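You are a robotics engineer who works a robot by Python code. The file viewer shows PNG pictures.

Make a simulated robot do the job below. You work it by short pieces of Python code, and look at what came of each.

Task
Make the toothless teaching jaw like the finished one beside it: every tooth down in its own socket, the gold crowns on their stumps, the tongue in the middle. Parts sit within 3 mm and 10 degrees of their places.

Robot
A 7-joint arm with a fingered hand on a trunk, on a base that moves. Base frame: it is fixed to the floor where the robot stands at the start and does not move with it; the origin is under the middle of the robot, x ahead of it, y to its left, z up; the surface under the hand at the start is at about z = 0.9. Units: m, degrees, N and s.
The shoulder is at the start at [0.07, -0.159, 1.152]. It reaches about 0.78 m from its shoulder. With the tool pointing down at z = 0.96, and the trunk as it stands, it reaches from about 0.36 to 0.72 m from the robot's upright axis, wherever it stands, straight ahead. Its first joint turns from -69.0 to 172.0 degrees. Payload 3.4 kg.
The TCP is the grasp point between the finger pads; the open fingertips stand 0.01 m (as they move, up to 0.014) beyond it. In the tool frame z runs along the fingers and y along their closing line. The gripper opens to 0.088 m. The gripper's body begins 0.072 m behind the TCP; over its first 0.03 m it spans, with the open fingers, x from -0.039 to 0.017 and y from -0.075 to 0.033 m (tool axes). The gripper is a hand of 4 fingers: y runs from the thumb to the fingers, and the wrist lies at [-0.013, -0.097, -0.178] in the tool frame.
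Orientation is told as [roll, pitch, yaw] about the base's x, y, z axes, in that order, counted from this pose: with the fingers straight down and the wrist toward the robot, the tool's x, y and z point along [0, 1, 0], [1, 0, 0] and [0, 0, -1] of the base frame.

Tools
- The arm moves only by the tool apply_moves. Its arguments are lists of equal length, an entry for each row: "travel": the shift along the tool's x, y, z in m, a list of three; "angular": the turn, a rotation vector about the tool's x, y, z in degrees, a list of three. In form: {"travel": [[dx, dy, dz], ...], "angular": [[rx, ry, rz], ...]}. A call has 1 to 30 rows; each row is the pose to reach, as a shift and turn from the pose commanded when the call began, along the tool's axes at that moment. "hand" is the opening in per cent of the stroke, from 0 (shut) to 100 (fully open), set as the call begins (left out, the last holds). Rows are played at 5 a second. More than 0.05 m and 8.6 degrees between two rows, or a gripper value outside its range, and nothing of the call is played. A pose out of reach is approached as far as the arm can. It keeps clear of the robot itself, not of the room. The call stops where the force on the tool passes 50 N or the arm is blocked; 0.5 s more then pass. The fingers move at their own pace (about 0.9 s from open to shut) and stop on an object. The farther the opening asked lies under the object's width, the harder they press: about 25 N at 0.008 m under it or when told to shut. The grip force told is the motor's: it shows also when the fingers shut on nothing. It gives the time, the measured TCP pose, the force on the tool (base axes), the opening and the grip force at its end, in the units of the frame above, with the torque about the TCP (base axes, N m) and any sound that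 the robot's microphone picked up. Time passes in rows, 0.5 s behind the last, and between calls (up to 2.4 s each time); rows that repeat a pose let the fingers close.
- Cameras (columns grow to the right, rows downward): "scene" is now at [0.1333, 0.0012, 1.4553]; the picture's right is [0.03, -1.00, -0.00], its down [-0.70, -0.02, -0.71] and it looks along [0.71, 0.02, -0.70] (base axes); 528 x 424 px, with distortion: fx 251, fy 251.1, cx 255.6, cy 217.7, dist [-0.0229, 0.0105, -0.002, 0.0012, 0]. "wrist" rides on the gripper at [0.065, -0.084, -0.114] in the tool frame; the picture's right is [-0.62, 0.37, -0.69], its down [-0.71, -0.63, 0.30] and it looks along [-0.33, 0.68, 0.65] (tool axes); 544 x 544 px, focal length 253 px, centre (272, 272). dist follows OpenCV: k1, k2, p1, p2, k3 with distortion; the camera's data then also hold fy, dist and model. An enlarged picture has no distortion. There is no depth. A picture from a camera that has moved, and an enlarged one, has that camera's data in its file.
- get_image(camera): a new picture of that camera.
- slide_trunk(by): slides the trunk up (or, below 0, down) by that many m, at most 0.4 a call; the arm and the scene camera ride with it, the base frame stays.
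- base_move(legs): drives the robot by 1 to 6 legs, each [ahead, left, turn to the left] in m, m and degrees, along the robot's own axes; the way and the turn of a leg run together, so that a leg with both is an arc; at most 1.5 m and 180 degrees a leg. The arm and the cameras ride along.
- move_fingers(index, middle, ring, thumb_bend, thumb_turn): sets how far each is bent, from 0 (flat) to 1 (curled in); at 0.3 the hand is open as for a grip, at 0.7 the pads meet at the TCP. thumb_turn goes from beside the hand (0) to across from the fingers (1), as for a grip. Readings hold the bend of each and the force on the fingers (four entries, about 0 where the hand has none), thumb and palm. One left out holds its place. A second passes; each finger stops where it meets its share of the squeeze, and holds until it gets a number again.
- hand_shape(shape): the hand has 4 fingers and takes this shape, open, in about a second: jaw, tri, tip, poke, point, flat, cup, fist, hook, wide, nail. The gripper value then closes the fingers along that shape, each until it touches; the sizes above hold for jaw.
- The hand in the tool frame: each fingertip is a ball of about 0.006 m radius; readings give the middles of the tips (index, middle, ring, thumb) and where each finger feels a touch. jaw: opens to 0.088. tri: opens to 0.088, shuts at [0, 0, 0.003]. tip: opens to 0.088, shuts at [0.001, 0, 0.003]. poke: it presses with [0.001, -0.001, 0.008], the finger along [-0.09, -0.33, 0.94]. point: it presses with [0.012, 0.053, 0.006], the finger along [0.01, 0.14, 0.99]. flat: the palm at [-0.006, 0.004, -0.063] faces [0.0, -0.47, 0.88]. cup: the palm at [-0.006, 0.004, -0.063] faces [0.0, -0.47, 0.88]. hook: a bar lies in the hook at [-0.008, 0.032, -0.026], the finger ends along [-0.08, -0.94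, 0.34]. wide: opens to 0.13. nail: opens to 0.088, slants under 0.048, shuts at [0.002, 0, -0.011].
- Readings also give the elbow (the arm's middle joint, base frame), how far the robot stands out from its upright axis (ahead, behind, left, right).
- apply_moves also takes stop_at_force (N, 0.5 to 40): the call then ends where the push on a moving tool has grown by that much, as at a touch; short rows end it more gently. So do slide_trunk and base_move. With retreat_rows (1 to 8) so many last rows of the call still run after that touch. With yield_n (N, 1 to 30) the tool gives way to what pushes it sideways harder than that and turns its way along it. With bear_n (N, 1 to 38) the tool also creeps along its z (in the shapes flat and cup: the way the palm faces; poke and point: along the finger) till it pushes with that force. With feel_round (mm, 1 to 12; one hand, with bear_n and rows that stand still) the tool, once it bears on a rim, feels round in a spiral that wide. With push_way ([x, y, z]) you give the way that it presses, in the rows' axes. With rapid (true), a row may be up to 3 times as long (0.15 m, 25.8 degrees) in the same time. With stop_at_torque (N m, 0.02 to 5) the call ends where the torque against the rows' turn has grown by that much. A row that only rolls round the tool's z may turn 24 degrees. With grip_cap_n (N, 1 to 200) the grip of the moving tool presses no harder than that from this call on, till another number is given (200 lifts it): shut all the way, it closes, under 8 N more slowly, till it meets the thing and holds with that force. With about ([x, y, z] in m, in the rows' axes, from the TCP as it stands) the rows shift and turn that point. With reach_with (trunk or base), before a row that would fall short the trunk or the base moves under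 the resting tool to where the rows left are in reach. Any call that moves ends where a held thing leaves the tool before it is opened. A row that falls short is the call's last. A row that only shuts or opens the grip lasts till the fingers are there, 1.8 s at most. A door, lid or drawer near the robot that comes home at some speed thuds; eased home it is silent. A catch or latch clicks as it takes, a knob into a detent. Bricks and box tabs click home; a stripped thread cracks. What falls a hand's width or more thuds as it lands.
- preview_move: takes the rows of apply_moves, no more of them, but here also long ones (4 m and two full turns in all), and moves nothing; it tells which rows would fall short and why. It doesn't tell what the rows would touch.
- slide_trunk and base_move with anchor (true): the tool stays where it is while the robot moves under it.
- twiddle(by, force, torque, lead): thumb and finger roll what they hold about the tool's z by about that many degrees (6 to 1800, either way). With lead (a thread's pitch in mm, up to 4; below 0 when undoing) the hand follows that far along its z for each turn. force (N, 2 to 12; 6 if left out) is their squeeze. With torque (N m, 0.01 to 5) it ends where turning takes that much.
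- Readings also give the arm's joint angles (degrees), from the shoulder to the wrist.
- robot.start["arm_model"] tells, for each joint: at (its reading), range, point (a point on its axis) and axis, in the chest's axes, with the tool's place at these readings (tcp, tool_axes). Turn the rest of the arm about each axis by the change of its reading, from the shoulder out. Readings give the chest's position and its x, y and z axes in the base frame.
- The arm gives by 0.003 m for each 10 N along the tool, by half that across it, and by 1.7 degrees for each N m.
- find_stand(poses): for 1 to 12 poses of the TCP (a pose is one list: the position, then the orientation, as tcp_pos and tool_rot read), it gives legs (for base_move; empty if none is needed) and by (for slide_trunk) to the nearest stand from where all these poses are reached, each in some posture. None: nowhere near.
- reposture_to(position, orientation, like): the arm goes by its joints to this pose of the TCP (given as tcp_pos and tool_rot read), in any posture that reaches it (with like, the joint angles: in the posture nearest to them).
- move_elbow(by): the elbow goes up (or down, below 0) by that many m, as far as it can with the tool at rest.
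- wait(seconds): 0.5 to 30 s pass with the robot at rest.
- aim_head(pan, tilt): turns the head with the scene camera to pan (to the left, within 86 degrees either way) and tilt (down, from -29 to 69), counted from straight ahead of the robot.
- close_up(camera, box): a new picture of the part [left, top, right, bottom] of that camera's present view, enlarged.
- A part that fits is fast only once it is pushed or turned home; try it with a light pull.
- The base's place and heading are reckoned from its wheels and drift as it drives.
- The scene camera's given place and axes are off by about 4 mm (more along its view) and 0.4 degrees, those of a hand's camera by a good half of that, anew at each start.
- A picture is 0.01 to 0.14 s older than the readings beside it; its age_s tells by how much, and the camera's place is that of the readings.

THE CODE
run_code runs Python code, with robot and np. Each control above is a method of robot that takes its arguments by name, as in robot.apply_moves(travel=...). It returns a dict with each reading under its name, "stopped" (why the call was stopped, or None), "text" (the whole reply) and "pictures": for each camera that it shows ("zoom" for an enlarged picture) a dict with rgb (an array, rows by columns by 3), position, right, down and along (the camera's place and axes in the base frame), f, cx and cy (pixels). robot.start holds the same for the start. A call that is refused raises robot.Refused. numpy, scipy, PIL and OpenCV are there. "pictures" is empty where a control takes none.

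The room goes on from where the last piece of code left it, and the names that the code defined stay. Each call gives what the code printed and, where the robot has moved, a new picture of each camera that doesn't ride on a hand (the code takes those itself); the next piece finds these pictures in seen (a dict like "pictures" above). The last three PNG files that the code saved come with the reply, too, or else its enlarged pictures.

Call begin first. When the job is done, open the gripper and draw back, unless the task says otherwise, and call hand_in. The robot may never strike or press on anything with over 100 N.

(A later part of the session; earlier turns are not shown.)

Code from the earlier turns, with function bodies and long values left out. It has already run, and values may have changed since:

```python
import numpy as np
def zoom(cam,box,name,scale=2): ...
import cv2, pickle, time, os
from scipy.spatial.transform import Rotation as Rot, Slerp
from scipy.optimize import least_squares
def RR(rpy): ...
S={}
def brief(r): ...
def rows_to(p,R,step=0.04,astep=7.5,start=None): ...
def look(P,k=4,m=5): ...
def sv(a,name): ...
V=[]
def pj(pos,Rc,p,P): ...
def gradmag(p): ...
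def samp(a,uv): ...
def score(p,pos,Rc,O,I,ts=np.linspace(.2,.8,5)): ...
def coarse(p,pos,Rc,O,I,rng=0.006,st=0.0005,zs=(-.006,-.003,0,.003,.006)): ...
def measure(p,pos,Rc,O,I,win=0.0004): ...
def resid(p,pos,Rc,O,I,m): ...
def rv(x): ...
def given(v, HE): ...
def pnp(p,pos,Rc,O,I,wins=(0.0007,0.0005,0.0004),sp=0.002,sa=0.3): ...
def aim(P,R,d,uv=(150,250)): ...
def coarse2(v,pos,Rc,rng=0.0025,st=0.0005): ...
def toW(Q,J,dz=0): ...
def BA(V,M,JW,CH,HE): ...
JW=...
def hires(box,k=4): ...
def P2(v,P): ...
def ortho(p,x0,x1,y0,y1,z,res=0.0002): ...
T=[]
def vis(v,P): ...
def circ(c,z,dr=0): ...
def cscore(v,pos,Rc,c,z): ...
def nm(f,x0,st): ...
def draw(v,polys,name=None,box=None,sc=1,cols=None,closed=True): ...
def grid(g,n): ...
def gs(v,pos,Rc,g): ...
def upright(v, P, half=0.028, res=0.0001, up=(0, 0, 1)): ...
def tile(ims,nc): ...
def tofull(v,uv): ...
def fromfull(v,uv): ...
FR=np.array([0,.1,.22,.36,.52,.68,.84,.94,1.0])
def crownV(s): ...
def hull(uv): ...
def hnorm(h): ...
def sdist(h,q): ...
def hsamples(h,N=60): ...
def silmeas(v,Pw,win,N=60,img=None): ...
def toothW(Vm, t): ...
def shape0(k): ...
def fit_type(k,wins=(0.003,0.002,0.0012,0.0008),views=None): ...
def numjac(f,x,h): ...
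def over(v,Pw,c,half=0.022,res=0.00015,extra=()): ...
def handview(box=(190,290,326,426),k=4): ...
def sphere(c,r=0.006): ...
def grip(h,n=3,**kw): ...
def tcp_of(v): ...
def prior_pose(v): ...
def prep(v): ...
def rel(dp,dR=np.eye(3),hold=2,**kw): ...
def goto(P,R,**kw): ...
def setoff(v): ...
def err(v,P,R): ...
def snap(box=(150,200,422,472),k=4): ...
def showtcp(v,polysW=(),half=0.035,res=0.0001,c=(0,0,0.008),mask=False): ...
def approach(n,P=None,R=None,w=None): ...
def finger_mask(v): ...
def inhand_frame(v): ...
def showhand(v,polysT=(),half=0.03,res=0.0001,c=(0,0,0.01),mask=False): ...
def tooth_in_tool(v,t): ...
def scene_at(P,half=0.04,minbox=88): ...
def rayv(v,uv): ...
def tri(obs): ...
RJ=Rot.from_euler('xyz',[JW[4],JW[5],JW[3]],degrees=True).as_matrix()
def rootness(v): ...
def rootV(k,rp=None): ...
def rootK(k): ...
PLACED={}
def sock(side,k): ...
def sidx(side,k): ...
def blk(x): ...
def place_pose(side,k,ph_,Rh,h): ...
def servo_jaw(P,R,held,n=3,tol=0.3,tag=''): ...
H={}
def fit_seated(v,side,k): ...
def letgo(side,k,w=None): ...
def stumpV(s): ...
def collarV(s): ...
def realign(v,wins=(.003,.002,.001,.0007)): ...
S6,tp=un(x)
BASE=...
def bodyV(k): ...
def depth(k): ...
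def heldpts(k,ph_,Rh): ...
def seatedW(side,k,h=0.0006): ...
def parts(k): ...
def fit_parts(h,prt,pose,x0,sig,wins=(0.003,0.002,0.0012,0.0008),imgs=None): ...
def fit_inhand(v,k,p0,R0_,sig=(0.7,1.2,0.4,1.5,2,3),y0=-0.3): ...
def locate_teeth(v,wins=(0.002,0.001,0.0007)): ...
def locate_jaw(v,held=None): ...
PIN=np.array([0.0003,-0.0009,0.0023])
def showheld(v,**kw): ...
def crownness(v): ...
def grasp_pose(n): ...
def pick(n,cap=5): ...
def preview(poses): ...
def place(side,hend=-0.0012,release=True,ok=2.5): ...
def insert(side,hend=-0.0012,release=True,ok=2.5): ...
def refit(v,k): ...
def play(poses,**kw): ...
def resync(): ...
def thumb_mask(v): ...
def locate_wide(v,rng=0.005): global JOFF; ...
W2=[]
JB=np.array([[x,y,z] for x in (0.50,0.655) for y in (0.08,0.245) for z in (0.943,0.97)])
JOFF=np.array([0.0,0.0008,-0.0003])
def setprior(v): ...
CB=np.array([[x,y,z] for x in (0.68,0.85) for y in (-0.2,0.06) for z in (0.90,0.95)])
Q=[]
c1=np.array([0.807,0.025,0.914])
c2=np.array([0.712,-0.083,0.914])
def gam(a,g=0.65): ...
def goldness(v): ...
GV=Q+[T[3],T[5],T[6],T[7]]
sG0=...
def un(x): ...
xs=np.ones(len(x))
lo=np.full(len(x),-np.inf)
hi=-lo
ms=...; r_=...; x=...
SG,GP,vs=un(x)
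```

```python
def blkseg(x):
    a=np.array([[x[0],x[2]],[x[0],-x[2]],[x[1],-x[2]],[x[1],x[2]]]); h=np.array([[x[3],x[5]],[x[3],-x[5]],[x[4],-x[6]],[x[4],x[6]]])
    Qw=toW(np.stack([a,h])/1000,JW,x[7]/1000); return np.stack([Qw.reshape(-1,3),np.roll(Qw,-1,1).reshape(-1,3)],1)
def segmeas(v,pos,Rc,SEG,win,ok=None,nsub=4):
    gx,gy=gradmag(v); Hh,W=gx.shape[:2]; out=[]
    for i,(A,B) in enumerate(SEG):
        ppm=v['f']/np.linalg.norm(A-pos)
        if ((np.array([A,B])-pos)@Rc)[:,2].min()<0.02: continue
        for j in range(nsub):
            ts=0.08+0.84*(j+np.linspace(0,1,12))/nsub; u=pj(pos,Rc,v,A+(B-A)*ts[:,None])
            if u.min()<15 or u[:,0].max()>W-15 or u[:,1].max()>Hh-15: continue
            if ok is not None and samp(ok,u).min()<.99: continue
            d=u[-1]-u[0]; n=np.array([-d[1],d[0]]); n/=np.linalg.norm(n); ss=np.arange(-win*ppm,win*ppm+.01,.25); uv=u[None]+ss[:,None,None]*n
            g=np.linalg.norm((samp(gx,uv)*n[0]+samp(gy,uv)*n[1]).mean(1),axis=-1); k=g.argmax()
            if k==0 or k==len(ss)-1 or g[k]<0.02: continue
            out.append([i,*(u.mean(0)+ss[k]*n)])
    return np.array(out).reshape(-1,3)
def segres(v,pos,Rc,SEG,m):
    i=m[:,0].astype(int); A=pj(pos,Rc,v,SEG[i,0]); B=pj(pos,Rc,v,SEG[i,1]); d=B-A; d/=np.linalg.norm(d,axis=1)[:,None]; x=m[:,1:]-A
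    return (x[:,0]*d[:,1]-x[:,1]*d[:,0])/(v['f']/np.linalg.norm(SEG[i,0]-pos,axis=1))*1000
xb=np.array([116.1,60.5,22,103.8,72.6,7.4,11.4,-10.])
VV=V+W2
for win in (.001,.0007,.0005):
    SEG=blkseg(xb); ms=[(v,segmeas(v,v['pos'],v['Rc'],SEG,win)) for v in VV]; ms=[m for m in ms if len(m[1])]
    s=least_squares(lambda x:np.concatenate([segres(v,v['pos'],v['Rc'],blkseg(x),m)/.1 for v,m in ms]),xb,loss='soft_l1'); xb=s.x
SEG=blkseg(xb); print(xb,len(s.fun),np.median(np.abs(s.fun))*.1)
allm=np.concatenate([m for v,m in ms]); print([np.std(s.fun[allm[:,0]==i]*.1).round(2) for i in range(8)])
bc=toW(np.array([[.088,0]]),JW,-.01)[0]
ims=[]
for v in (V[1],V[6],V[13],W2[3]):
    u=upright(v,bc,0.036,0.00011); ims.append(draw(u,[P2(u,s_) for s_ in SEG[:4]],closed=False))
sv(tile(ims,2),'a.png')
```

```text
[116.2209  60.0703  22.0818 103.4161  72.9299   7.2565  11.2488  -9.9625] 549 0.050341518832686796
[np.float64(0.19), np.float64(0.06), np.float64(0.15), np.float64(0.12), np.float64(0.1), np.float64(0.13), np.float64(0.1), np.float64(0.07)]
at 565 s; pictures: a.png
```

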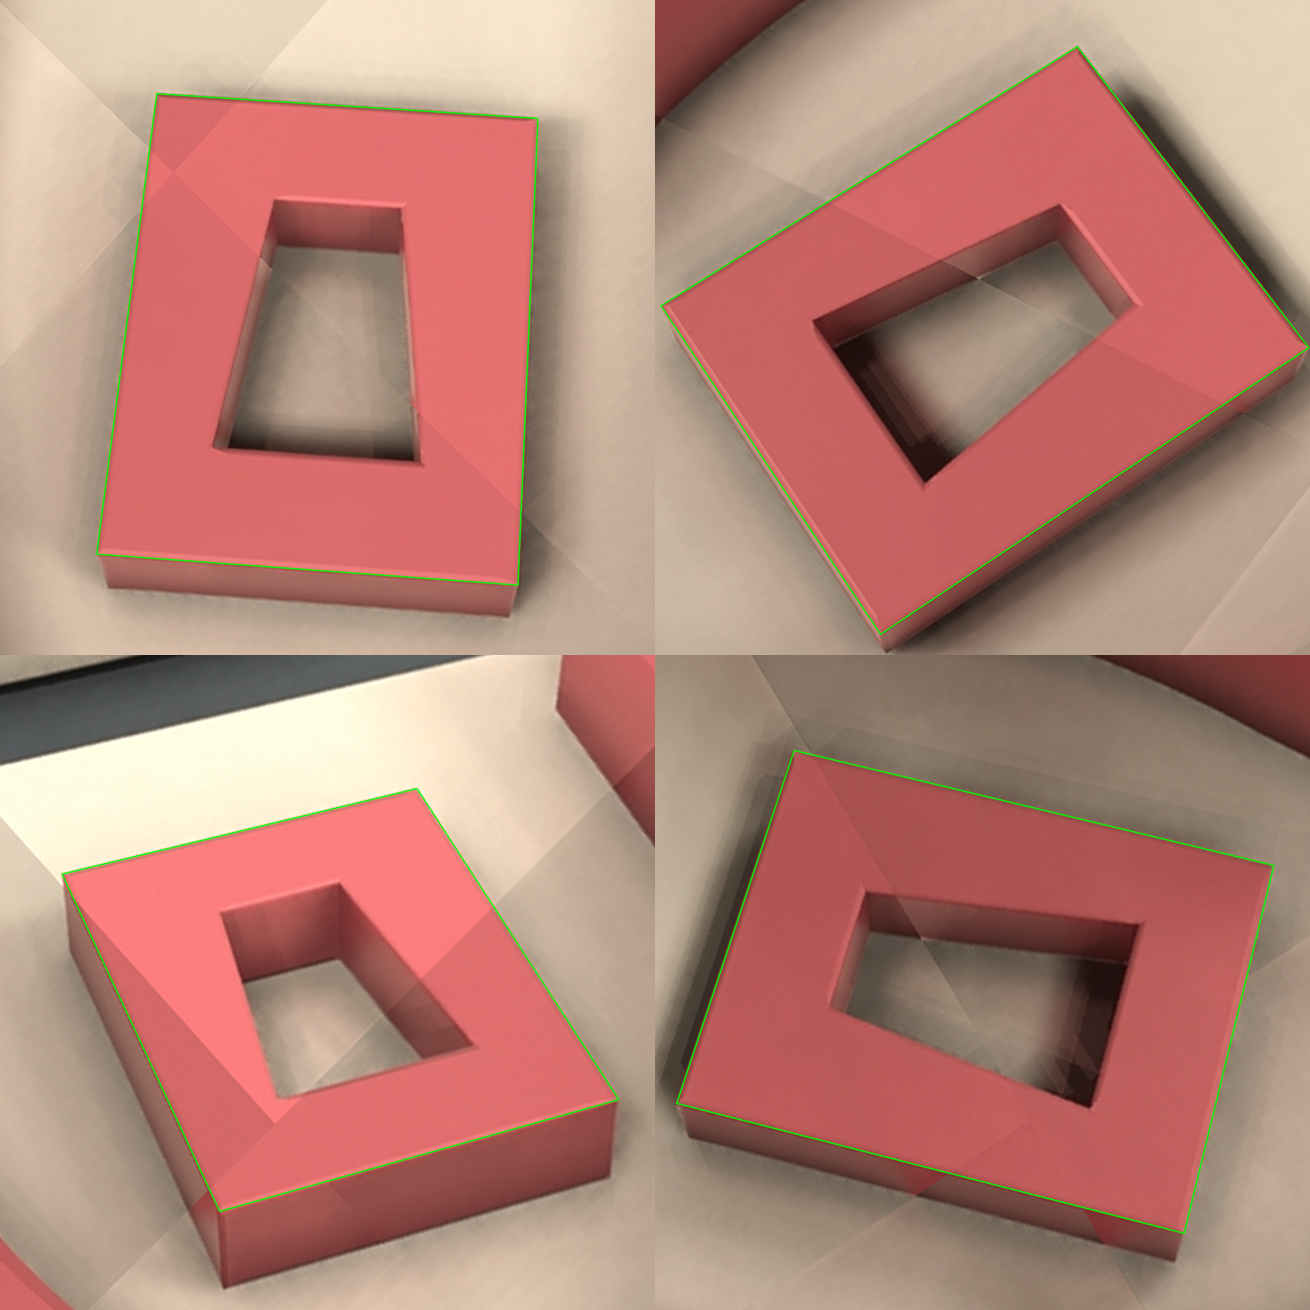

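```python
def locate_arch(v,held=None,teeth=True,wins=(.002,.001,.0006)):
    p0,R0_=prior_pose(v); p0=p0+JOFF; v['pos'],v['Rc']=p0.copy(),R0_.copy(); crownness(v)
    ok=finger_mask(v); h=inhand_frame(v)
    if held is not None: cv2.fillPoly(ok,[hull(P2(h,held)).astype(np.int32)],0)
    ok=cv2.erode(ok,np.ones((15,15))); ok2=ok.copy()
    for key,W in PLACED.items(): cv2.fillPoly(ok2,[hull(P2(v,W)).astype(np.int32)],0)
    ok2=cv2.erode(ok2,np.ones((15,15))); v['ok']=ok; x=np.zeros(6); Hh,Wd=ok.shape
    Ws=[W for key,W in PLACED.items() if key[0] in 'LR' and key[1]!=6 and (lambda c:0<c[0]<Wd and 0<c[1]<Hh)(P2(v,W.mean(0)))] if teeth else []
    n1=n2=0;e=0
    for win in wins:
        m=segmeas(v,v['pos'],v['Rc'],SEG,win,ok2); ms=[(w,*silmeas(v,w,min(win,.0012),30)) for w in Ws]; ms=[a for a in ms if len(a[1])>4]
        if len(m)+len(ms)==0: break
        def f(x):
            u=dict(v,pos=p0+x[:3]/1000,Rc=rv(x[3:]/1000)@R0_)
            o=np.concatenate([segres(v,u['pos'],u['Rc'],SEG,m)/.15 if len(m) else []]+[sdist(hull(P2(u,w)),q)/ppm*1000/0.8 for w,q,ppm in ms]); return np.r_[o/(1+o*o)**.35,x[:3]/0.5,x[3:]/1.0]
        s=least_squares(f,x,jac=lambda x:numjac(f,x,np.full(6,.01))); x=s.x; n1=len(m); n2=sum(len(a[1]) for a in ms)
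        v['pos']=p0+x[:3]/1000; v['Rc']=rv(x[3:]/1000)@R0_; e=np.median(np.abs(s.fun[:n1]))*.15 if n1 else 0
    v['info']=f'n={n1}+{n2} e={e:.2f}mm d={(x[:3]+JOFF*1000).round(2)}'
    return v
JOFF=np.array([0,0.0003,-0.0002])
def survey_jaw(lst):
    out=[]
    for rpy,d in lst:
        R=RR(rpy); P=aim(np.array([0.585,0.165,0.945]),R,d); t=preview(rows_to(P,R))
        if not t.startswith('every'): print('skip',rpy,t[:120]); continue
        r=goto(P,R,hold=6); v=look(JB); locate_arch(v); out.append(v); print(brief(r)[:70],v['info'])
    return out
r=goto([0.66,0.0,1.06],0,hold=0)
W3=survey_jaw([([20,5,0],0.27),([0,25,0],0.25),([0,0,-20],0.25),([0,10,-95],0.25),([-20,15,-40],0.26)])
def fit_world(vs,prt,c,Rs,sig=(1.5,1.5,3,4,4,4),wins=(.002,.001,.0007),others=()):
    x=np.zeros(6); sig=np.array(sig,float)
    def pose(x): return c+Rs@x[:3]/1000,Rs@rv(np.radians(x[3:]))
    for win in wins:
        p,R=pose(x); ms=[]
        for v in vs:
            for Vv,kind,hid,sg in prt:
                if kind not in v: v[kind]={'rn':rootness,'gn':goldness,'tn':lambda v:tongueness(v)}[kind](v)
                q,ppm=silmeas(v,Vv@R.T+p,win,50,img=v[kind])
                for j in hid:
                    if len(q): q=q[sdist(hull(P2(v,prt[j][0]@R.T+p)),q)>0.0008*ppm]
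                for Wo in others:
                    if len(q) and np.linalg.norm(Wo.mean(0)-v['pos'])<np.linalg.norm(p-v['pos']): q=q[sdist(hull(P2(v,Wo)),q)>0.0008*ppm]
                if len(q)>3: ms.append((v,Vv,q,ppm,sg))
        def f(x):
            p,R=pose(x); o=np.concatenate([sdist(hull(P2(v,Vv@R.T+p)),q)/ppm*1000/sg for v,Vv,q,ppm,sg in ms]); return np.r_[o/(1+o*o)**.3,x/sig]
        s=least_squares(f,x,jac=lambda x:numjac(f,x,np.full(6,.02))); x=s.x
    return x,pose(x),len(s.fun)-6,np.median(np.abs(s.fun[:-6]))*.4
SEAT={}
def check_teeth(vs,skip=()):
    for side in 'RL':
        for k in range(1,9):
            if k in skip: continue
            c,Rs=sock(side,k); c=c+RJ[:,2]*BASE[k]
            x,pr,n,e=fit_world(vs,parts(k)[:-1],c,Rs,others=[W for kk,W in PLACED.items() if kk!=(side,k)]); SEAT[(side,k)]=pr
            print(side,k,'mm',x[:3].round(1),'deg',x[3:].round(1),n,round(e,2))
check_teeth(W3)
u=upright(W3[1],[0.58,0.165,0.95],0.095,0.00016,up=(1,0,0.5)); draw(u,[hull(P2(u,w)) for w in PLACED.values()],'a.png')
```

```text
t=568.7 p=[0.5405, 0.0559, 1.0359] rot=[20.0, 5.0, 0.4] F=[0.4, 0.5, - n=32+254 e=0.07mm d=[-0.36 -0.51 -0.04]
t=570.8 p=[0.5902, 0.0915, 1.0557] rot=[0.0, 25.1, 0.2] F=[-0.8, 0.1,  n=32+288 e=0.04mm d=[-0.46 -0.75 -0.54]
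t=573.1 p=[0.5222, 0.1104, 1.0469] rot=[0.0, 0.1, -20.0] F=[-0.7, 0.0, n=32+290 e=0.09mm d=[ 0.22 -0.89 -0.64]
t=576.6 p=[0.5151, 0.1953, 1.0509] rot=[-0.1, 10.1, -94.9] F=[-0.2, -0 n=32+281 e=0.05mm d=[ 0.29 -0.3  -0.54]
t=579.7 p=[0.5577, 0.15, 1.0805] rot=[-19.9, 15.2, -40.2] F=[0.1, -0.7 n=32+292 e=0.06mm d=[-0.7  -0.06  0.44]
R 1 mm [0.3 0.2 0.7] deg [-0.1 -0.7  1.3] 150 0.09
R 2 mm [-0.1 -0.   1.1] deg [ 0.4 -0.3  0.3] 148 0.1
R 3 mm [-0.3  0.3  0.8] deg [-0.1  0.5 -0.4] 156 0.09
R 4 mm [-0.4 -0.3  1. ] deg [-1.3  1.1  1.2] 174 0.06
R 5 mm [-1.4 -1.8  1.4] deg [-7.3  5.9  0.2] 203 0.11
R 6 mm [-0.2  0.8  0.4] deg [ 0.4  0.1 -0.5] 303 0.11
R 7 mm [ 0.2 -0.4  0.9] deg [-2.   0.5 -1. ] 203 0.09
R 8 mm [-0.4 -0.1  0.6] deg [-2.3  1.2  0.3] 187 0.14
L 1 mm [0.2 0.3 0.9] deg [-0.  -0.7  0.1] 157 0.09
L 2 mm [-0.   0.2  0.6] deg [ 0.6 -0.4 -0.6] 142 0.12
L 3 mm [0.2 0.4 0.4] deg [ 0.9 -0.3 -0.5] 142 0.11
L 4 mm [-0.3  0.8  0.9] deg [1.5 0.3 0.1] 152 0.08
L 5 mm [ 0.1 -0.   0.8] deg [-0.1 -0.6 -1.4] 183 0.07
L 6 mm [-0.3 -0.8  0.4] deg [ 0.2 -0.   0.1] 355 0.09
L 7 mm [0.3 0.4 0.5] deg [ 2.9 -0.5 -1.6] 198 0.08
L 8 mm [-0.   0.7  0.5] deg [ 2.4  1.  -1.8] 150 0.16
at 580 s; pictures: scene, a.png
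```

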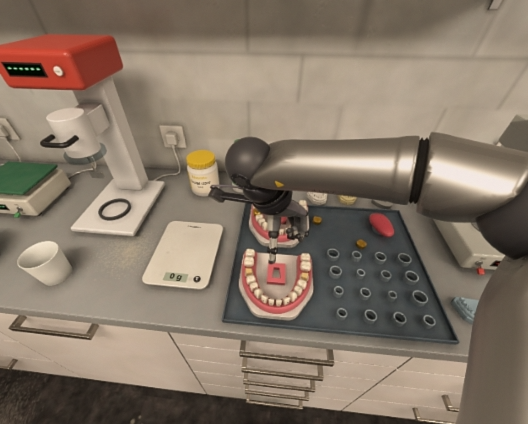

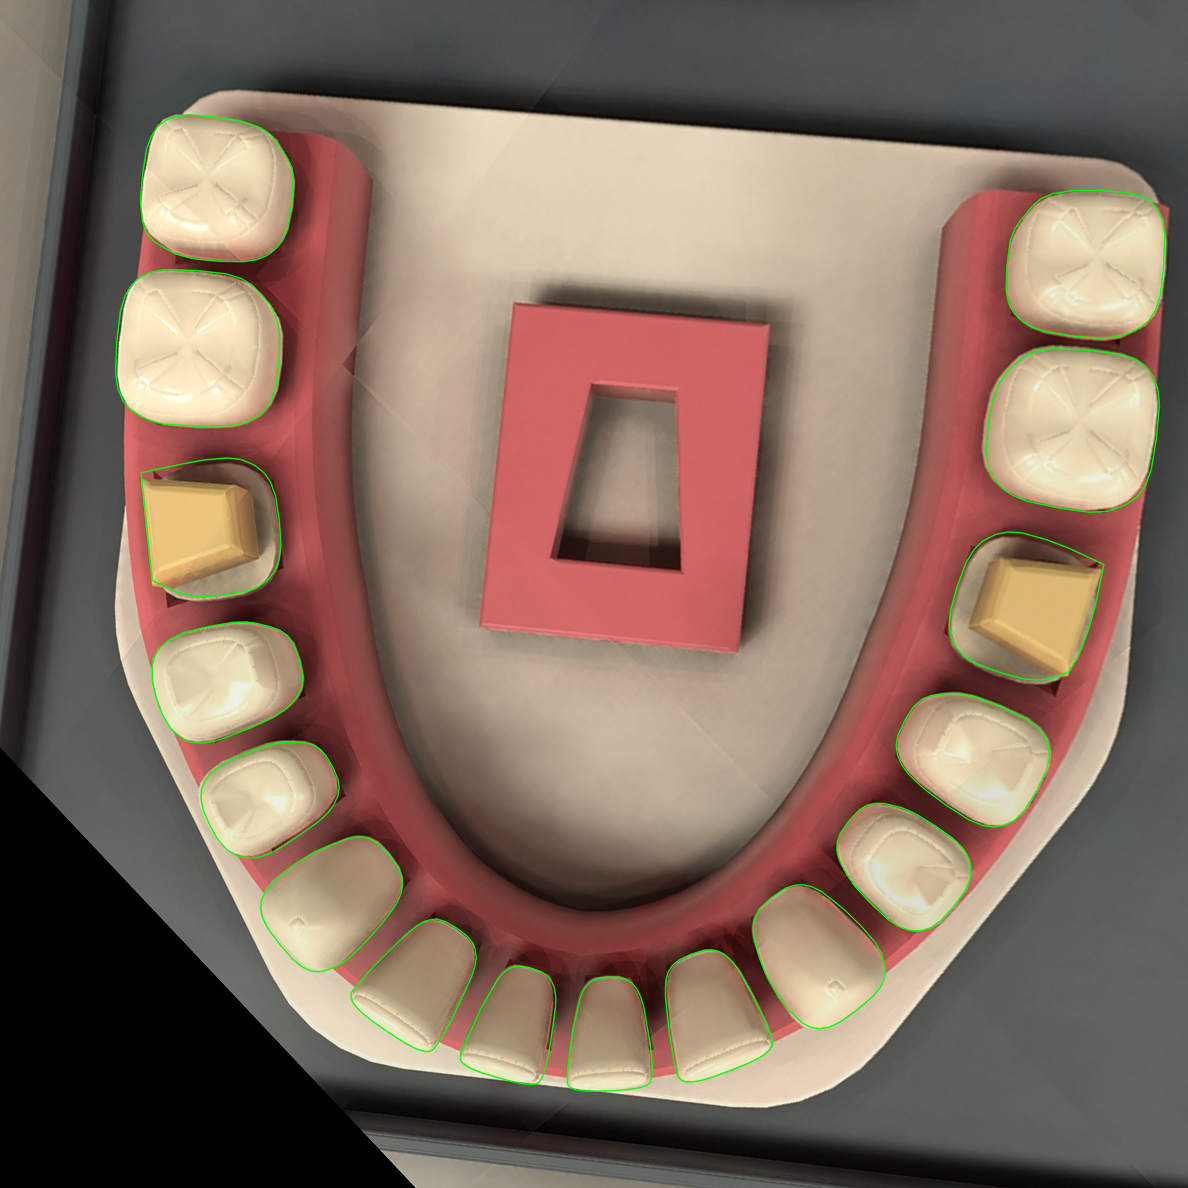

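```python
VG=crownV(SG)
def locate_obj(v,Ws,kind,wins=(.003,.002,.001,.0007)):
    p0,R0_=prior_pose(v); v['pos'],v['Rc']=p0.copy(),R0_.copy(); prep(v); img=kind(v); x=np.zeros(6); n=0;e=0
    for win in wins:
        ms=[(w,*silmeas(v,w,win,img=img)) for w in Ws]; ms=[m for m in ms if len(m[1])>8]
        if not ms: break
        def f(x):
            u=dict(v,pos=p0+x[:3]/1000,Rc=rv(x[3:]/1000)@R0_)
            o=np.concatenate([sdist(hull(P2(u,w)),q)/ppm*1000/0.4 for w,q,ppm in ms]); return np.r_[o/(1+o*o)**.25,x[:3]/[.6,.6,.3],x[3:]/1.0]
        s=least_squares(f,x,jac=lambda x:numjac(f,x,np.full(6,.01))); x=s.x
        v['pos']=p0+x[:3]/1000; v['Rc']=rv(x[3:]/1000)@R0_; n=len(s.fun)-6; e=np.median(np.abs(s.fun[:-6]))*.4
    v['info']=f'n={n} e={e:.2f} d={x[:3].round(2)}'
    return v
def approach2(P,R,w,loc,zsafe=1.02,hov=0.03):
    hand=min(100,(w+0.012)/0.088*100)
    if S['p'][2]<zsafe: goto([*S['p'][:2],zsafe],S['R'],hold=0)
    r=goto([P[0],P[1],zsafe],R,hand=hand,hold=0)
    r=goto(P+[0,0,hov],R,step=.02,hold=3)
    v=loc(snap()); print('hover',v['info'],*err(v,P+[0,0,hov],R)); setoff(v)
    r=goto(P+[0,0,.003],R,step=0.007,hold=2,stop_at_force=4)
    if r['stopped']: print(r['text']); raise RuntimeError('stopped')
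    v=loc(snap()); setoff(v)
    for i in range(2):
        r=goto(P,R,hold=3,stop_at_force=4)
        if r['stopped']: print(r['text']); raise RuntimeError('stopped')
        v=loc(snap()); e,a=err(v,P,R); print('at',v['info'],e,a); setoff(v)
        if np.abs(e).max()<0.5: break
    print(brief(r)); return v
def fit_crown_inhand(v,p0,R0_,sig=(.7,1.5,.4,1.5,1.5,2.5),wins=(.003,.002,.0012,.0008)):
    vv=dict(v); vv.pop('cn',None); crownness(vv); h=inhand_frame(vv); h['ok']=thumb_mask(vv); c=np.array([0,0,0.002])
    def pose(x):
        dR=rv(np.radians(x[3:])); return c+dR@(p0-c)+x[:3]/1000,dR@R0_
    x,sd,e,n=fit_parts(h,[(VG,'gn',[],.4)],pose,np.zeros(6),sig,wins=wins,imgs=dict(gn=goldness(vv)))
    print('crown inhand d',x.round(2),'sd',sd.round(2),'n',n,'e',round(e,2)); return pose(x)
def pick_crown(t,dyaw=0,cap=5):
    R=RR([0,0,t[3]+dyaw]); P=t[:3]+[0,0,0.0083]-R@PIN
    v0=approach2(P,R,0.025,lambda v:locate_obj(v,[toothW(VG,t)],goldness))
    pt,Rt=tooth_in_tool(v0,t)
    r=grip(0,6,grip_cap_n=cap); print('grip',r['grip_width'],r['finger forces'],r.get('touch'))
    r=rel(np.array([0,0,0.035]),step=0.006,hold=2); print(brief(r))
    v2=snap(); p,R=fit_crown_inhand(v2,pt,Rt)
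    H.update(k=9,p=p,R=R,v0=v0,v2=v2,pt=pt,Rt=Rt,held=VG@R.T+p)
    sv(gam(tile([showhand(v0,[VG@Rt.T+pt],half=.027,res=.00008),showhand(v2,[H['held']],half=.027,res=.00008)],2)),'a.png')
pick_crown(GP[1])
```

```text
hover n=48 e=0.06 d=[ 0.06  0.29 -0.04] [ 0.6885 -1.2793  1.2794] [ 0.1242 -0.1615  0.1   ]
at n=37 e=0.10 d=[ 0.48 -0.54  0.08] [-0.641  -0.1004 -0.9981] [ 0.2883  0.1201 -0.07  ]
at n=35 e=0.05 d=[ 0.74 -0.11 -0.  ] [ 0.4881  0.2681 -0.0968] [-0.1452  0.2599 -0.0902]
t=588.2 p=[0.7128, -0.0844, 0.9199] rot=[-0.2, 0.0, -50.8] F=[0.1, 0.5, 0.1] w=0.0374 gf=0.0 q=[114.4, 41.1, 42.1, 85.6, 71.3, 63.4, -78.5] trunk=0.066 stop=None
grip 0.0205 [3.8, 0.1, 0.1, 0.1, 3.9, 0.0] [[0.0002, 0.0117, 0.0029], None, None, [-0.0001, -0.0121, 0.0016]]
t=591.9 p=[0.713, -0.0837, 0.9549] rot=[-0.2, -0.1, -50.8] F=[0.0, -0.4, 0.5] w=0.0205 gf=4.7 q=[118.7, 42.0, 42.8, 86.4, 74.0, 66.3, -82.0] trunk=0.066 stop=None
crown inhand d [-0.17  0.23 -0.02 -0.14 -0.33  0.77] sd [0.17 0.28 0.36 1.2  1.17 1.31] n [48] e 0.08
at 592 s; pictures: scene, a.png
```

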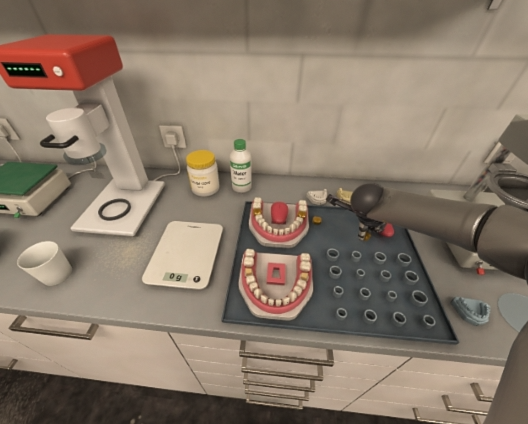

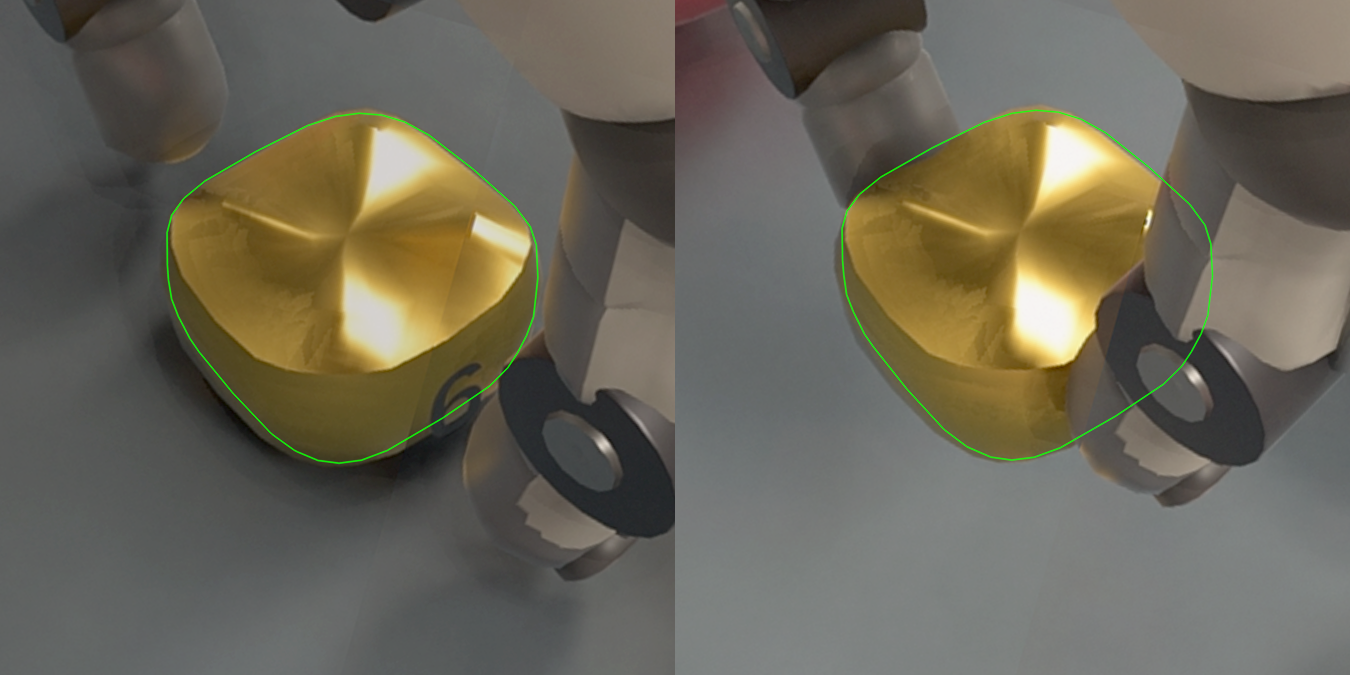

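```python
def crown_pose(side,h):
    p,Rs=SEAT[(side,6)]; Rs0=sock(side,6)[1]; yaw=Rot.from_matrix(Rs0.T@Rs).as_rotvec()[2]; Rs=Rs0@rv([0,0,yaw])
    R=Rs@H['R'].T; return p+Rs[:,2]*(S6[3]/1000+h)-R@H['p'],R
def servo_arch(P,R,n=3,tol=0.4,tag=''):
    for i in range(n):
        v=locate_arch(hires((0,136,408,544)),H['held']); e,a=err(v,P,R); print(tag,v['info'],e.round(2),a.round(2)); setoff(v)
        if np.abs(e[:2]).max()<tol or i==n-1: break
        r=goto(P,R,hold=3)
    return v
def crown_hover(side):
    P,R=crown_pose(side,0.035)
    r=goto([*S['p'][:2],1.03],S['R'],hold=0)
    r=goto([P[0],P[1],1.03],R,hold=0); r=goto(P,R,step=.015,hold=3); print(brief(r))
    v=servo_arch(P,R,n=1,tag='h35')
    H['p'],H['R']=fit_crown_inhand(v,H['p'],H['R'],sig=(.6,.6,.2,.7,.7,1.5),wins=(.0012,.0008)); H['held']=VG@H['R'].T+H['p']
    p,Rs=SEAT[(side,6)]; pp,Rr=tcp_of(v)
    im=showtcp(v,[stumpV(S6)@Rs.T+p,H['held']@Rr.T+pp],half=.04,res=.00011,c=(0,0,.018))
    P,R=crown_pose(side,0.0145)
    r=goto(P,R,step=.005,hold=2,stop_at_force=3); print(brief(r))
    if r['stopped']: return
    v=servo_arch(P,R,n=3,tag='h14'); pp,Rr=tcp_of(v)
    sv(gam(tile([im,showtcp(v,[stumpV(S6)@Rs.T+p,H['held']@Rr.T+pp],half=.04,res=.00011,c=(0,0,.018))],2),.8),'a.png')
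crown_hover('L')
```

```text
t=597.0 p=[0.5892, 0.2291, 0.9968] rot=[0.3, -0.2, -80.7] F=[-0.5, 0.2, 0.7] w=0.0208 gf=5.5 q=[120.8, -2.7, 57.2, 83.1, 109.9, 97.5, -28.4] trunk=0.066 stop=None
h35 n=22+72 e=0.05mm d=[-0.18  0.65 -0.04] [0.37 2.17 1.16] [ 0.01 -0.25  0.18]
crown inhand d [ 0.62 -0.02 -0.01 -0.25 -0.26 -0.06] sd [0.12 0.18 0.19 0.66 0.66 1.08] n [46] e 0.12
t=598.6 p=[0.5879, 0.225, 0.9744] rot=[0.4, -0.2, -80.7] F=[0.6, 0.4, -0.3] w=0.0208 gf=4.9 q=[118.9, -2.5, 55.8, 84.8, 108.6, 95.2, -26.4] trunk=0.066 stop=None
h14 n=18+64 e=0.04mm d=[-0.58  0.86 -0.14] [-1.18 -2.11 -0.81] [-0.21 -0.11  0.21]
h14 n=18+55 e=0.03mm d=[-0.01  0.85 -0.22] [-0.02  0.72 -0.42] [ 0.31  0.04 -0.31]
h14 n=18+55 e=0.02mm d=[-0.14  0.9  -0.79] [-0.12  0.63  0.29] [-0.25  0.07  0.2 ]
at 600 s; pictures: scene, a.png
```

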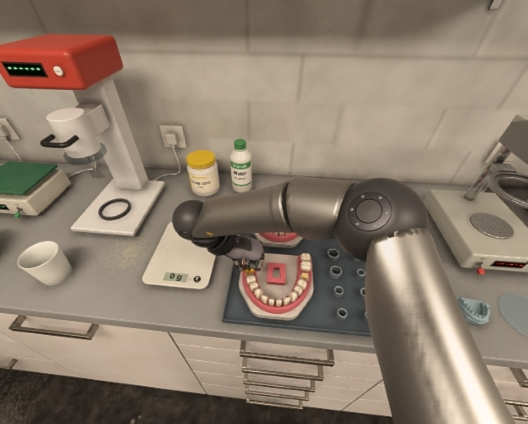

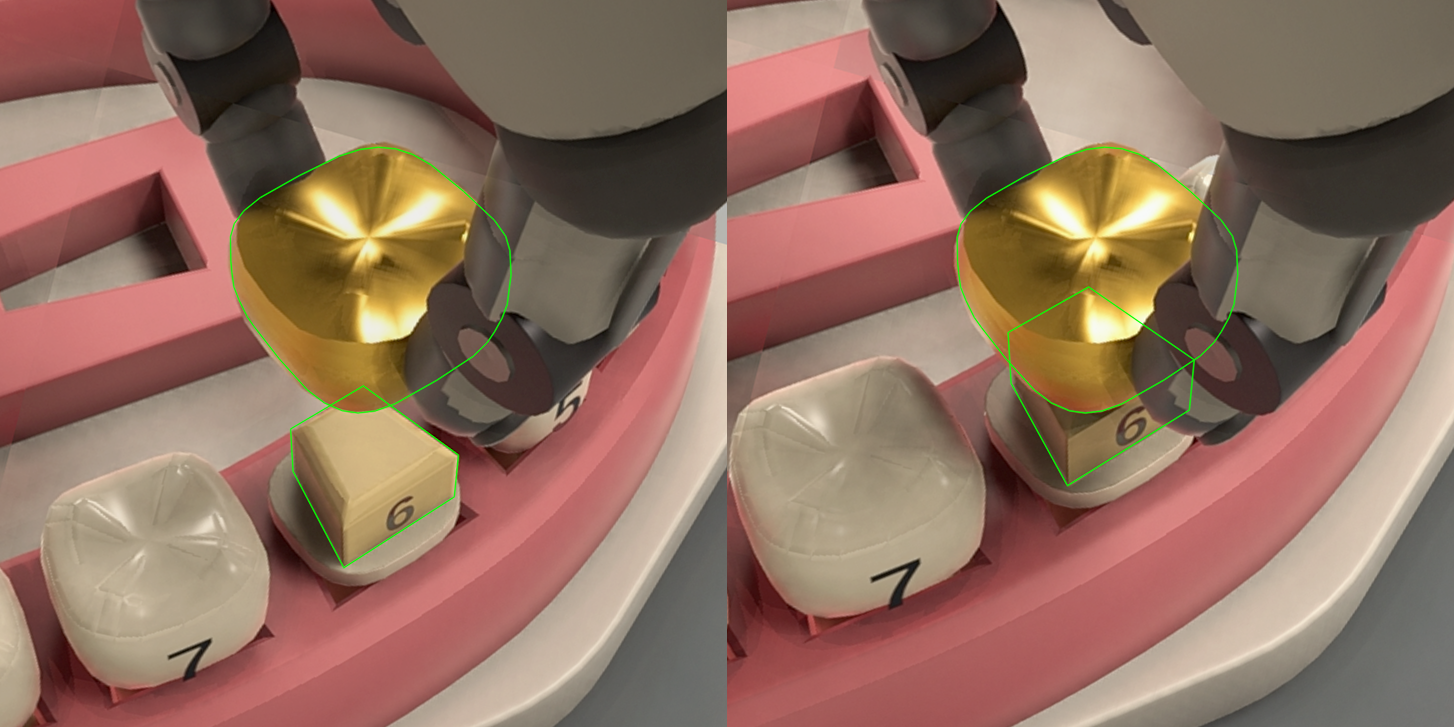

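```python
def crown_down(side):
    P,R=crown_pose(side,0.007)
    r=goto(P,R,step=.0015,hold=2,stop_at_force=2.5); print(brief(r)[:110],r['stopped'] and r['stopped'][:20],r['finger forces'])
    if not r['stopped']:
        v=servo_arch(P,R,n=1,tag='h7')
        P,R=crown_pose(side,-0.002)
        r=goto(P,R,step=.0012,hold=2,stop_at_force=2.5); print(brief(r)[:110],r['stopped'] and r['stopped'][:20],r['finger forces'])
    P,R=crown_pose(side,0); v=servo_arch(P,R,n=1,tag='end')
    sv(gam(tile([showhand(x,[H['held']],half=.03,res=.00009) for x in (H['v2'],v)],2),.8),'a.png'); return v
v=crown_down('L')
```

```text
t=602.2 p=[0.5896, 0.2274, 0.9662] rot=[0.2, 0.0, -81.4] F=[-0.9, 1.3, -0.1] w=0.0208 gf=5.4 q=[117.9, -3.0, 5 None [3.8, 0.0, 0.0, 0.1, 4.2, 0.0]
h7 n=18+56 e=0.04mm d=[0.28 0.03 0.38] [-0.23 -0.26 -0.18] [-0.14  0.08 -0.3 ]
t=604.5 p=[0.5894, 0.2265, 0.9602] rot=[0.1, 0.4, -80.8] F=[0.0, 0.4, 1.1] w=0.0213 gf=5.3 q=[117.4, -2.8, 55. stopped in row 9: th [4.6, 0.1, 0.1, 0.0, 4.7, 0.1]
end n=18+57 e=0.04mm d=[-0.37  0.44 -0.24] [-0.04  0.19  1.19] [0.28 0.14 0.16]
at 605 s; pictures: scene, a.png
```

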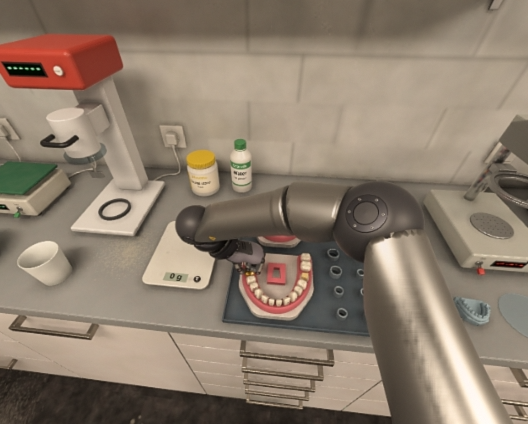

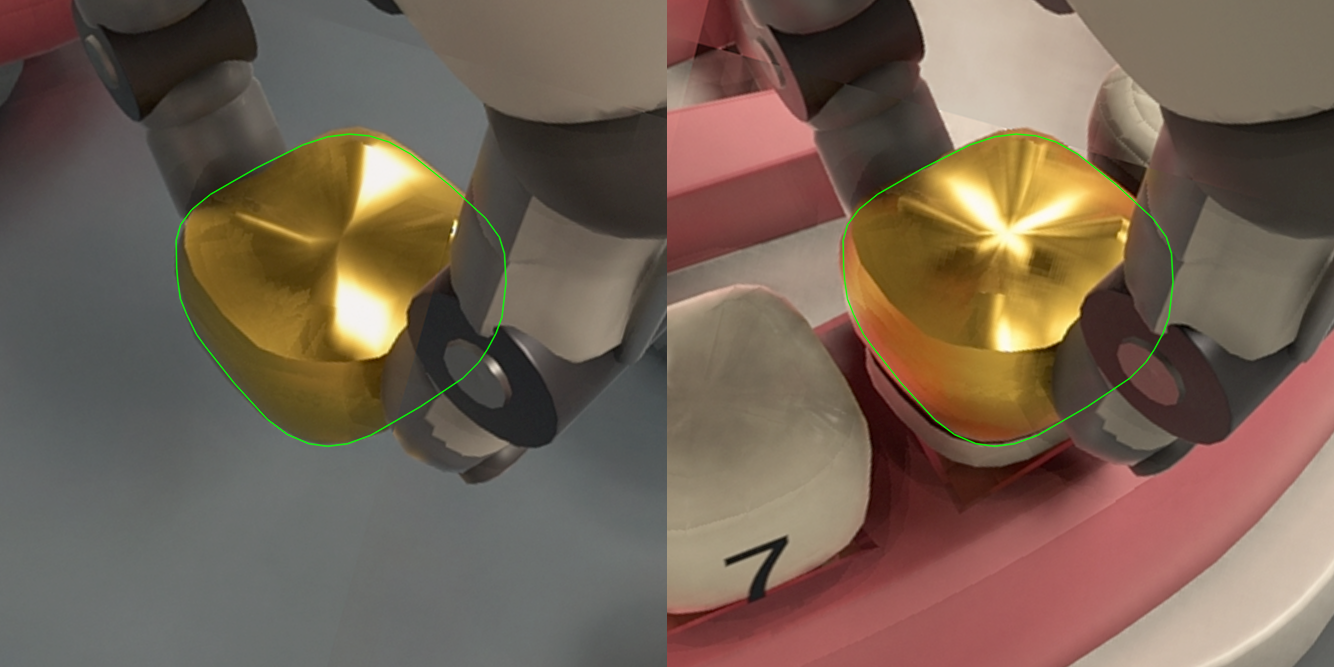

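```python
def crownW(side,h=0):
    p,Rs=SEAT[(side,6)]; return (VG+[0,0,S6[3]/1000+h])@Rs.T+p
def crown_release(side):
    r=grip((0.025+0.008)/0.088*100,4); r=rel(np.array([0,0,0.04]),step=.008,hold=2); print(brief(r))
    PLACED[('G',side)]=crownW(side)
    v=locate_arch(hires((0,136,408,544))); print(v['info']); u=upright(v,SEAT[(side,6)][0]+[0,0,.008],0.03,0.00008); sv(gam(draw(u,[hull(P2(u,crownW(side)))]),.8),'a.png'); return v
v=crown_release('L')
```

```text
t=607.9 p=[0.5879, 0.2274, 0.9984] rot=[0.0, 0.4, -81.0] F=[0.2, 0.3, 0.3] w=0.0326 gf=0.1 q=[121.3, -1.6, 57.7, 84.2, 110.0, 97.5, -28.4] trunk=0.066 stop=None
n=27+74 e=0.04mm d=[ 1.03  0.67 -0.1 ]
at 608 s; pictures: scene, a.png
```

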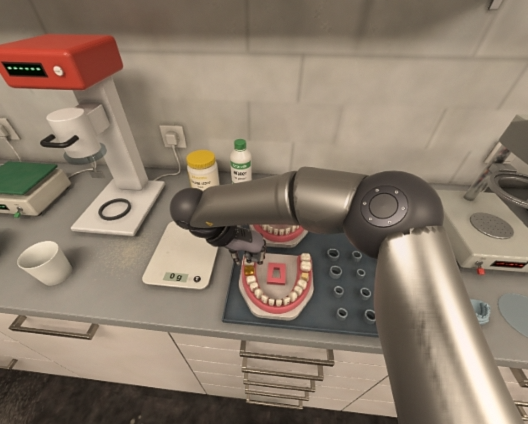

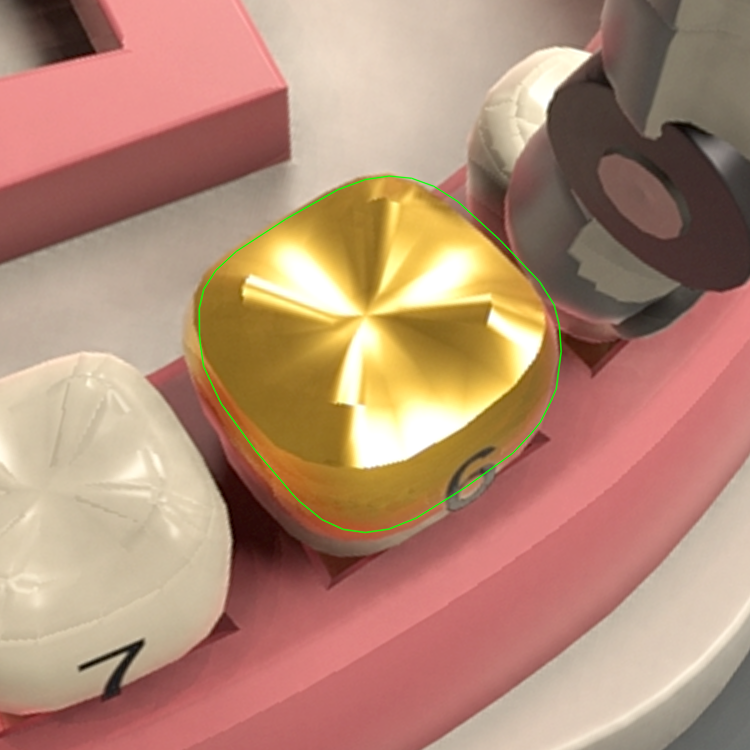

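```python
t=GP[0]; R=RR([0,0,t[3]+90]); P=t[:3]+[0,0,0.0083]-R@PIN
print(preview([(np.r_[S['cp'][:2],1.03],S['cR'])]+rows_to(np.r_[P[:2],1.02],R)+[(P,R)])[:200])
r=goto([*S['p'][:2],1.04],S['R'],hold=0)
pick_crown(t,90)
```

```text
every row is in reach
fingertips at the last pose, as now bent (base frame): [[0.828, 0.021, 0.916], [0.802, 0.02, 0.959], [0.796, 0.006, 0.966], [0.784, 0.031, 0.917]]
hover n=0 e=0.00 d=[0. 0. 0.] [-1.854  -0.3385  1.2299] [ 0.0061  0.0371 -0.0539]
at n=0 e=0.00 d=[0. 0. 0.] [-0.6542  0.6971  0.644 ] [-0.0088 -0.047  -0.0035]
at n=0 e=0.00 d=[0. 0. 0.] [ 0.0978 -0.0291 -0.7658] [ 0.0168 -0.0211  0.0192]
t=618.0 p=[0.8064, 0.0266, 0.9172] rot=[-0.1, 0.0, -12.2] F=[-0.6, -0.1, 0.6] w=0.0369 gf=0.1 q=[102.4, 26.5, 52.5, 61.0, 83.8, 43.0, -123.0] trunk=0.066 stop=None
grip 0.0003 [0.0, 0.1, 0.1, 0.1, 0.1, 0.0] None
t=623.1 p=[0.8081, 0.0264, 0.954] rot=[-0.1, 0.0, -12.1] F=[-0.4, 0.1, 0.2] w=0.0003 gf=5.0 q=[105.9, 27.3, 53.9, 61.8, 86.3, 46.3, -125.9] trunk=0.066 stop=None
crown inhand d [0. 0. 0. 0. 0. 0.] sd [99. 99. 99. 99. 99. 99.] n [] e 99
at 623 s; pictures: scene, a.png
```

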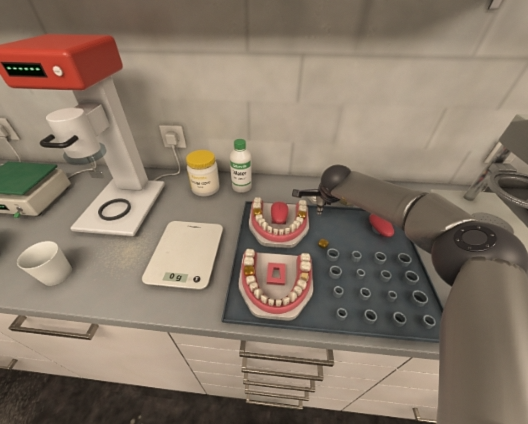

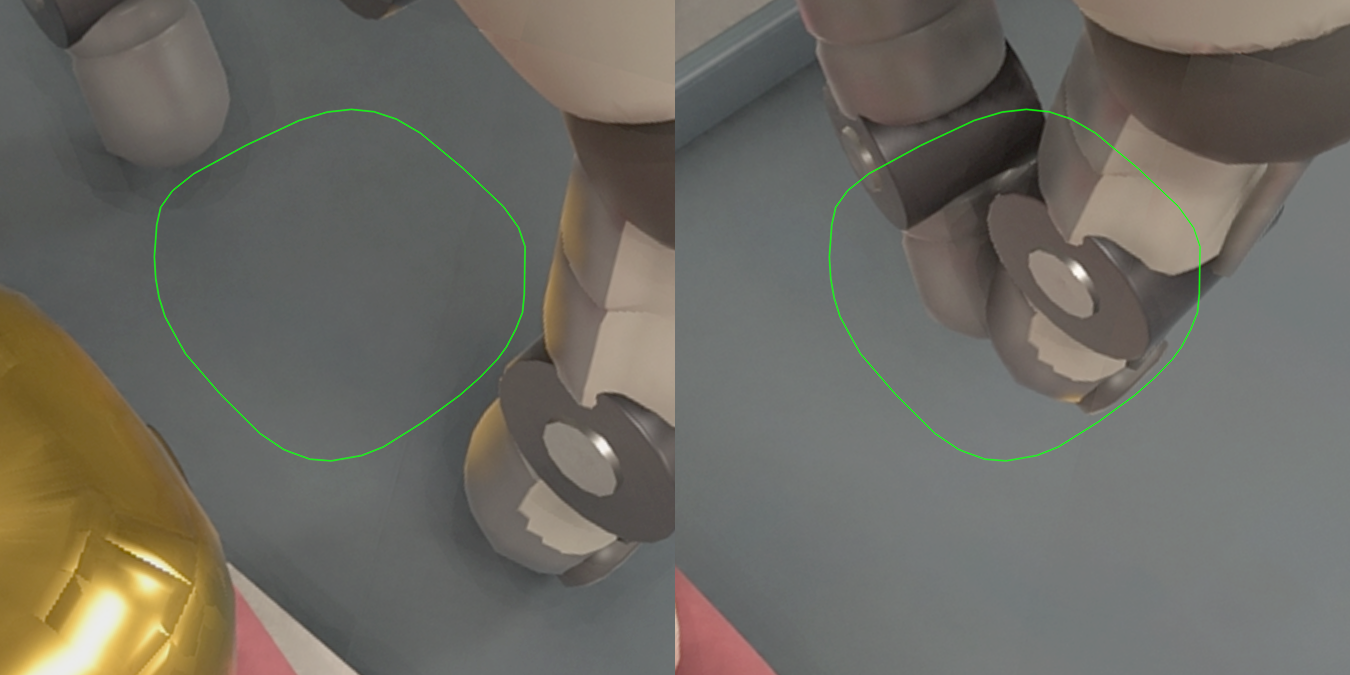

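```python
r=goto([*S['p'][:2],1.04],S['R'],hand=100,hold=0)
r=goto([0.72,-0.08,1.05],0,hold=4); print(brief(r))
zz=zoom('scene',[225,190,445,345],'a.png')
CB2=np.array([[x,y,z] for x in (0.66,0.85) for y in (-0.06,0.10) for z in (0.90,0.95)])
G2=[setprior(look(CB2))]
sv(ortho(G2[0],0.64,0.88,-0.10,0.14,0.915,0.00025),'b.png')
```

```text
t=626.1 p=[0.7212, -0.0789, 1.0516] rot=[0.1, -0.2, 0.0] F=[-0.6, 0.0, -0.1] w=0.0807 gf=0.0 q=[124.3, 56.5, 55.9, 85.3, 91.6, 53.5, -151.3] trunk=0.066 stop=None
at 627 s; pictures: scene, a.png, b.png
```

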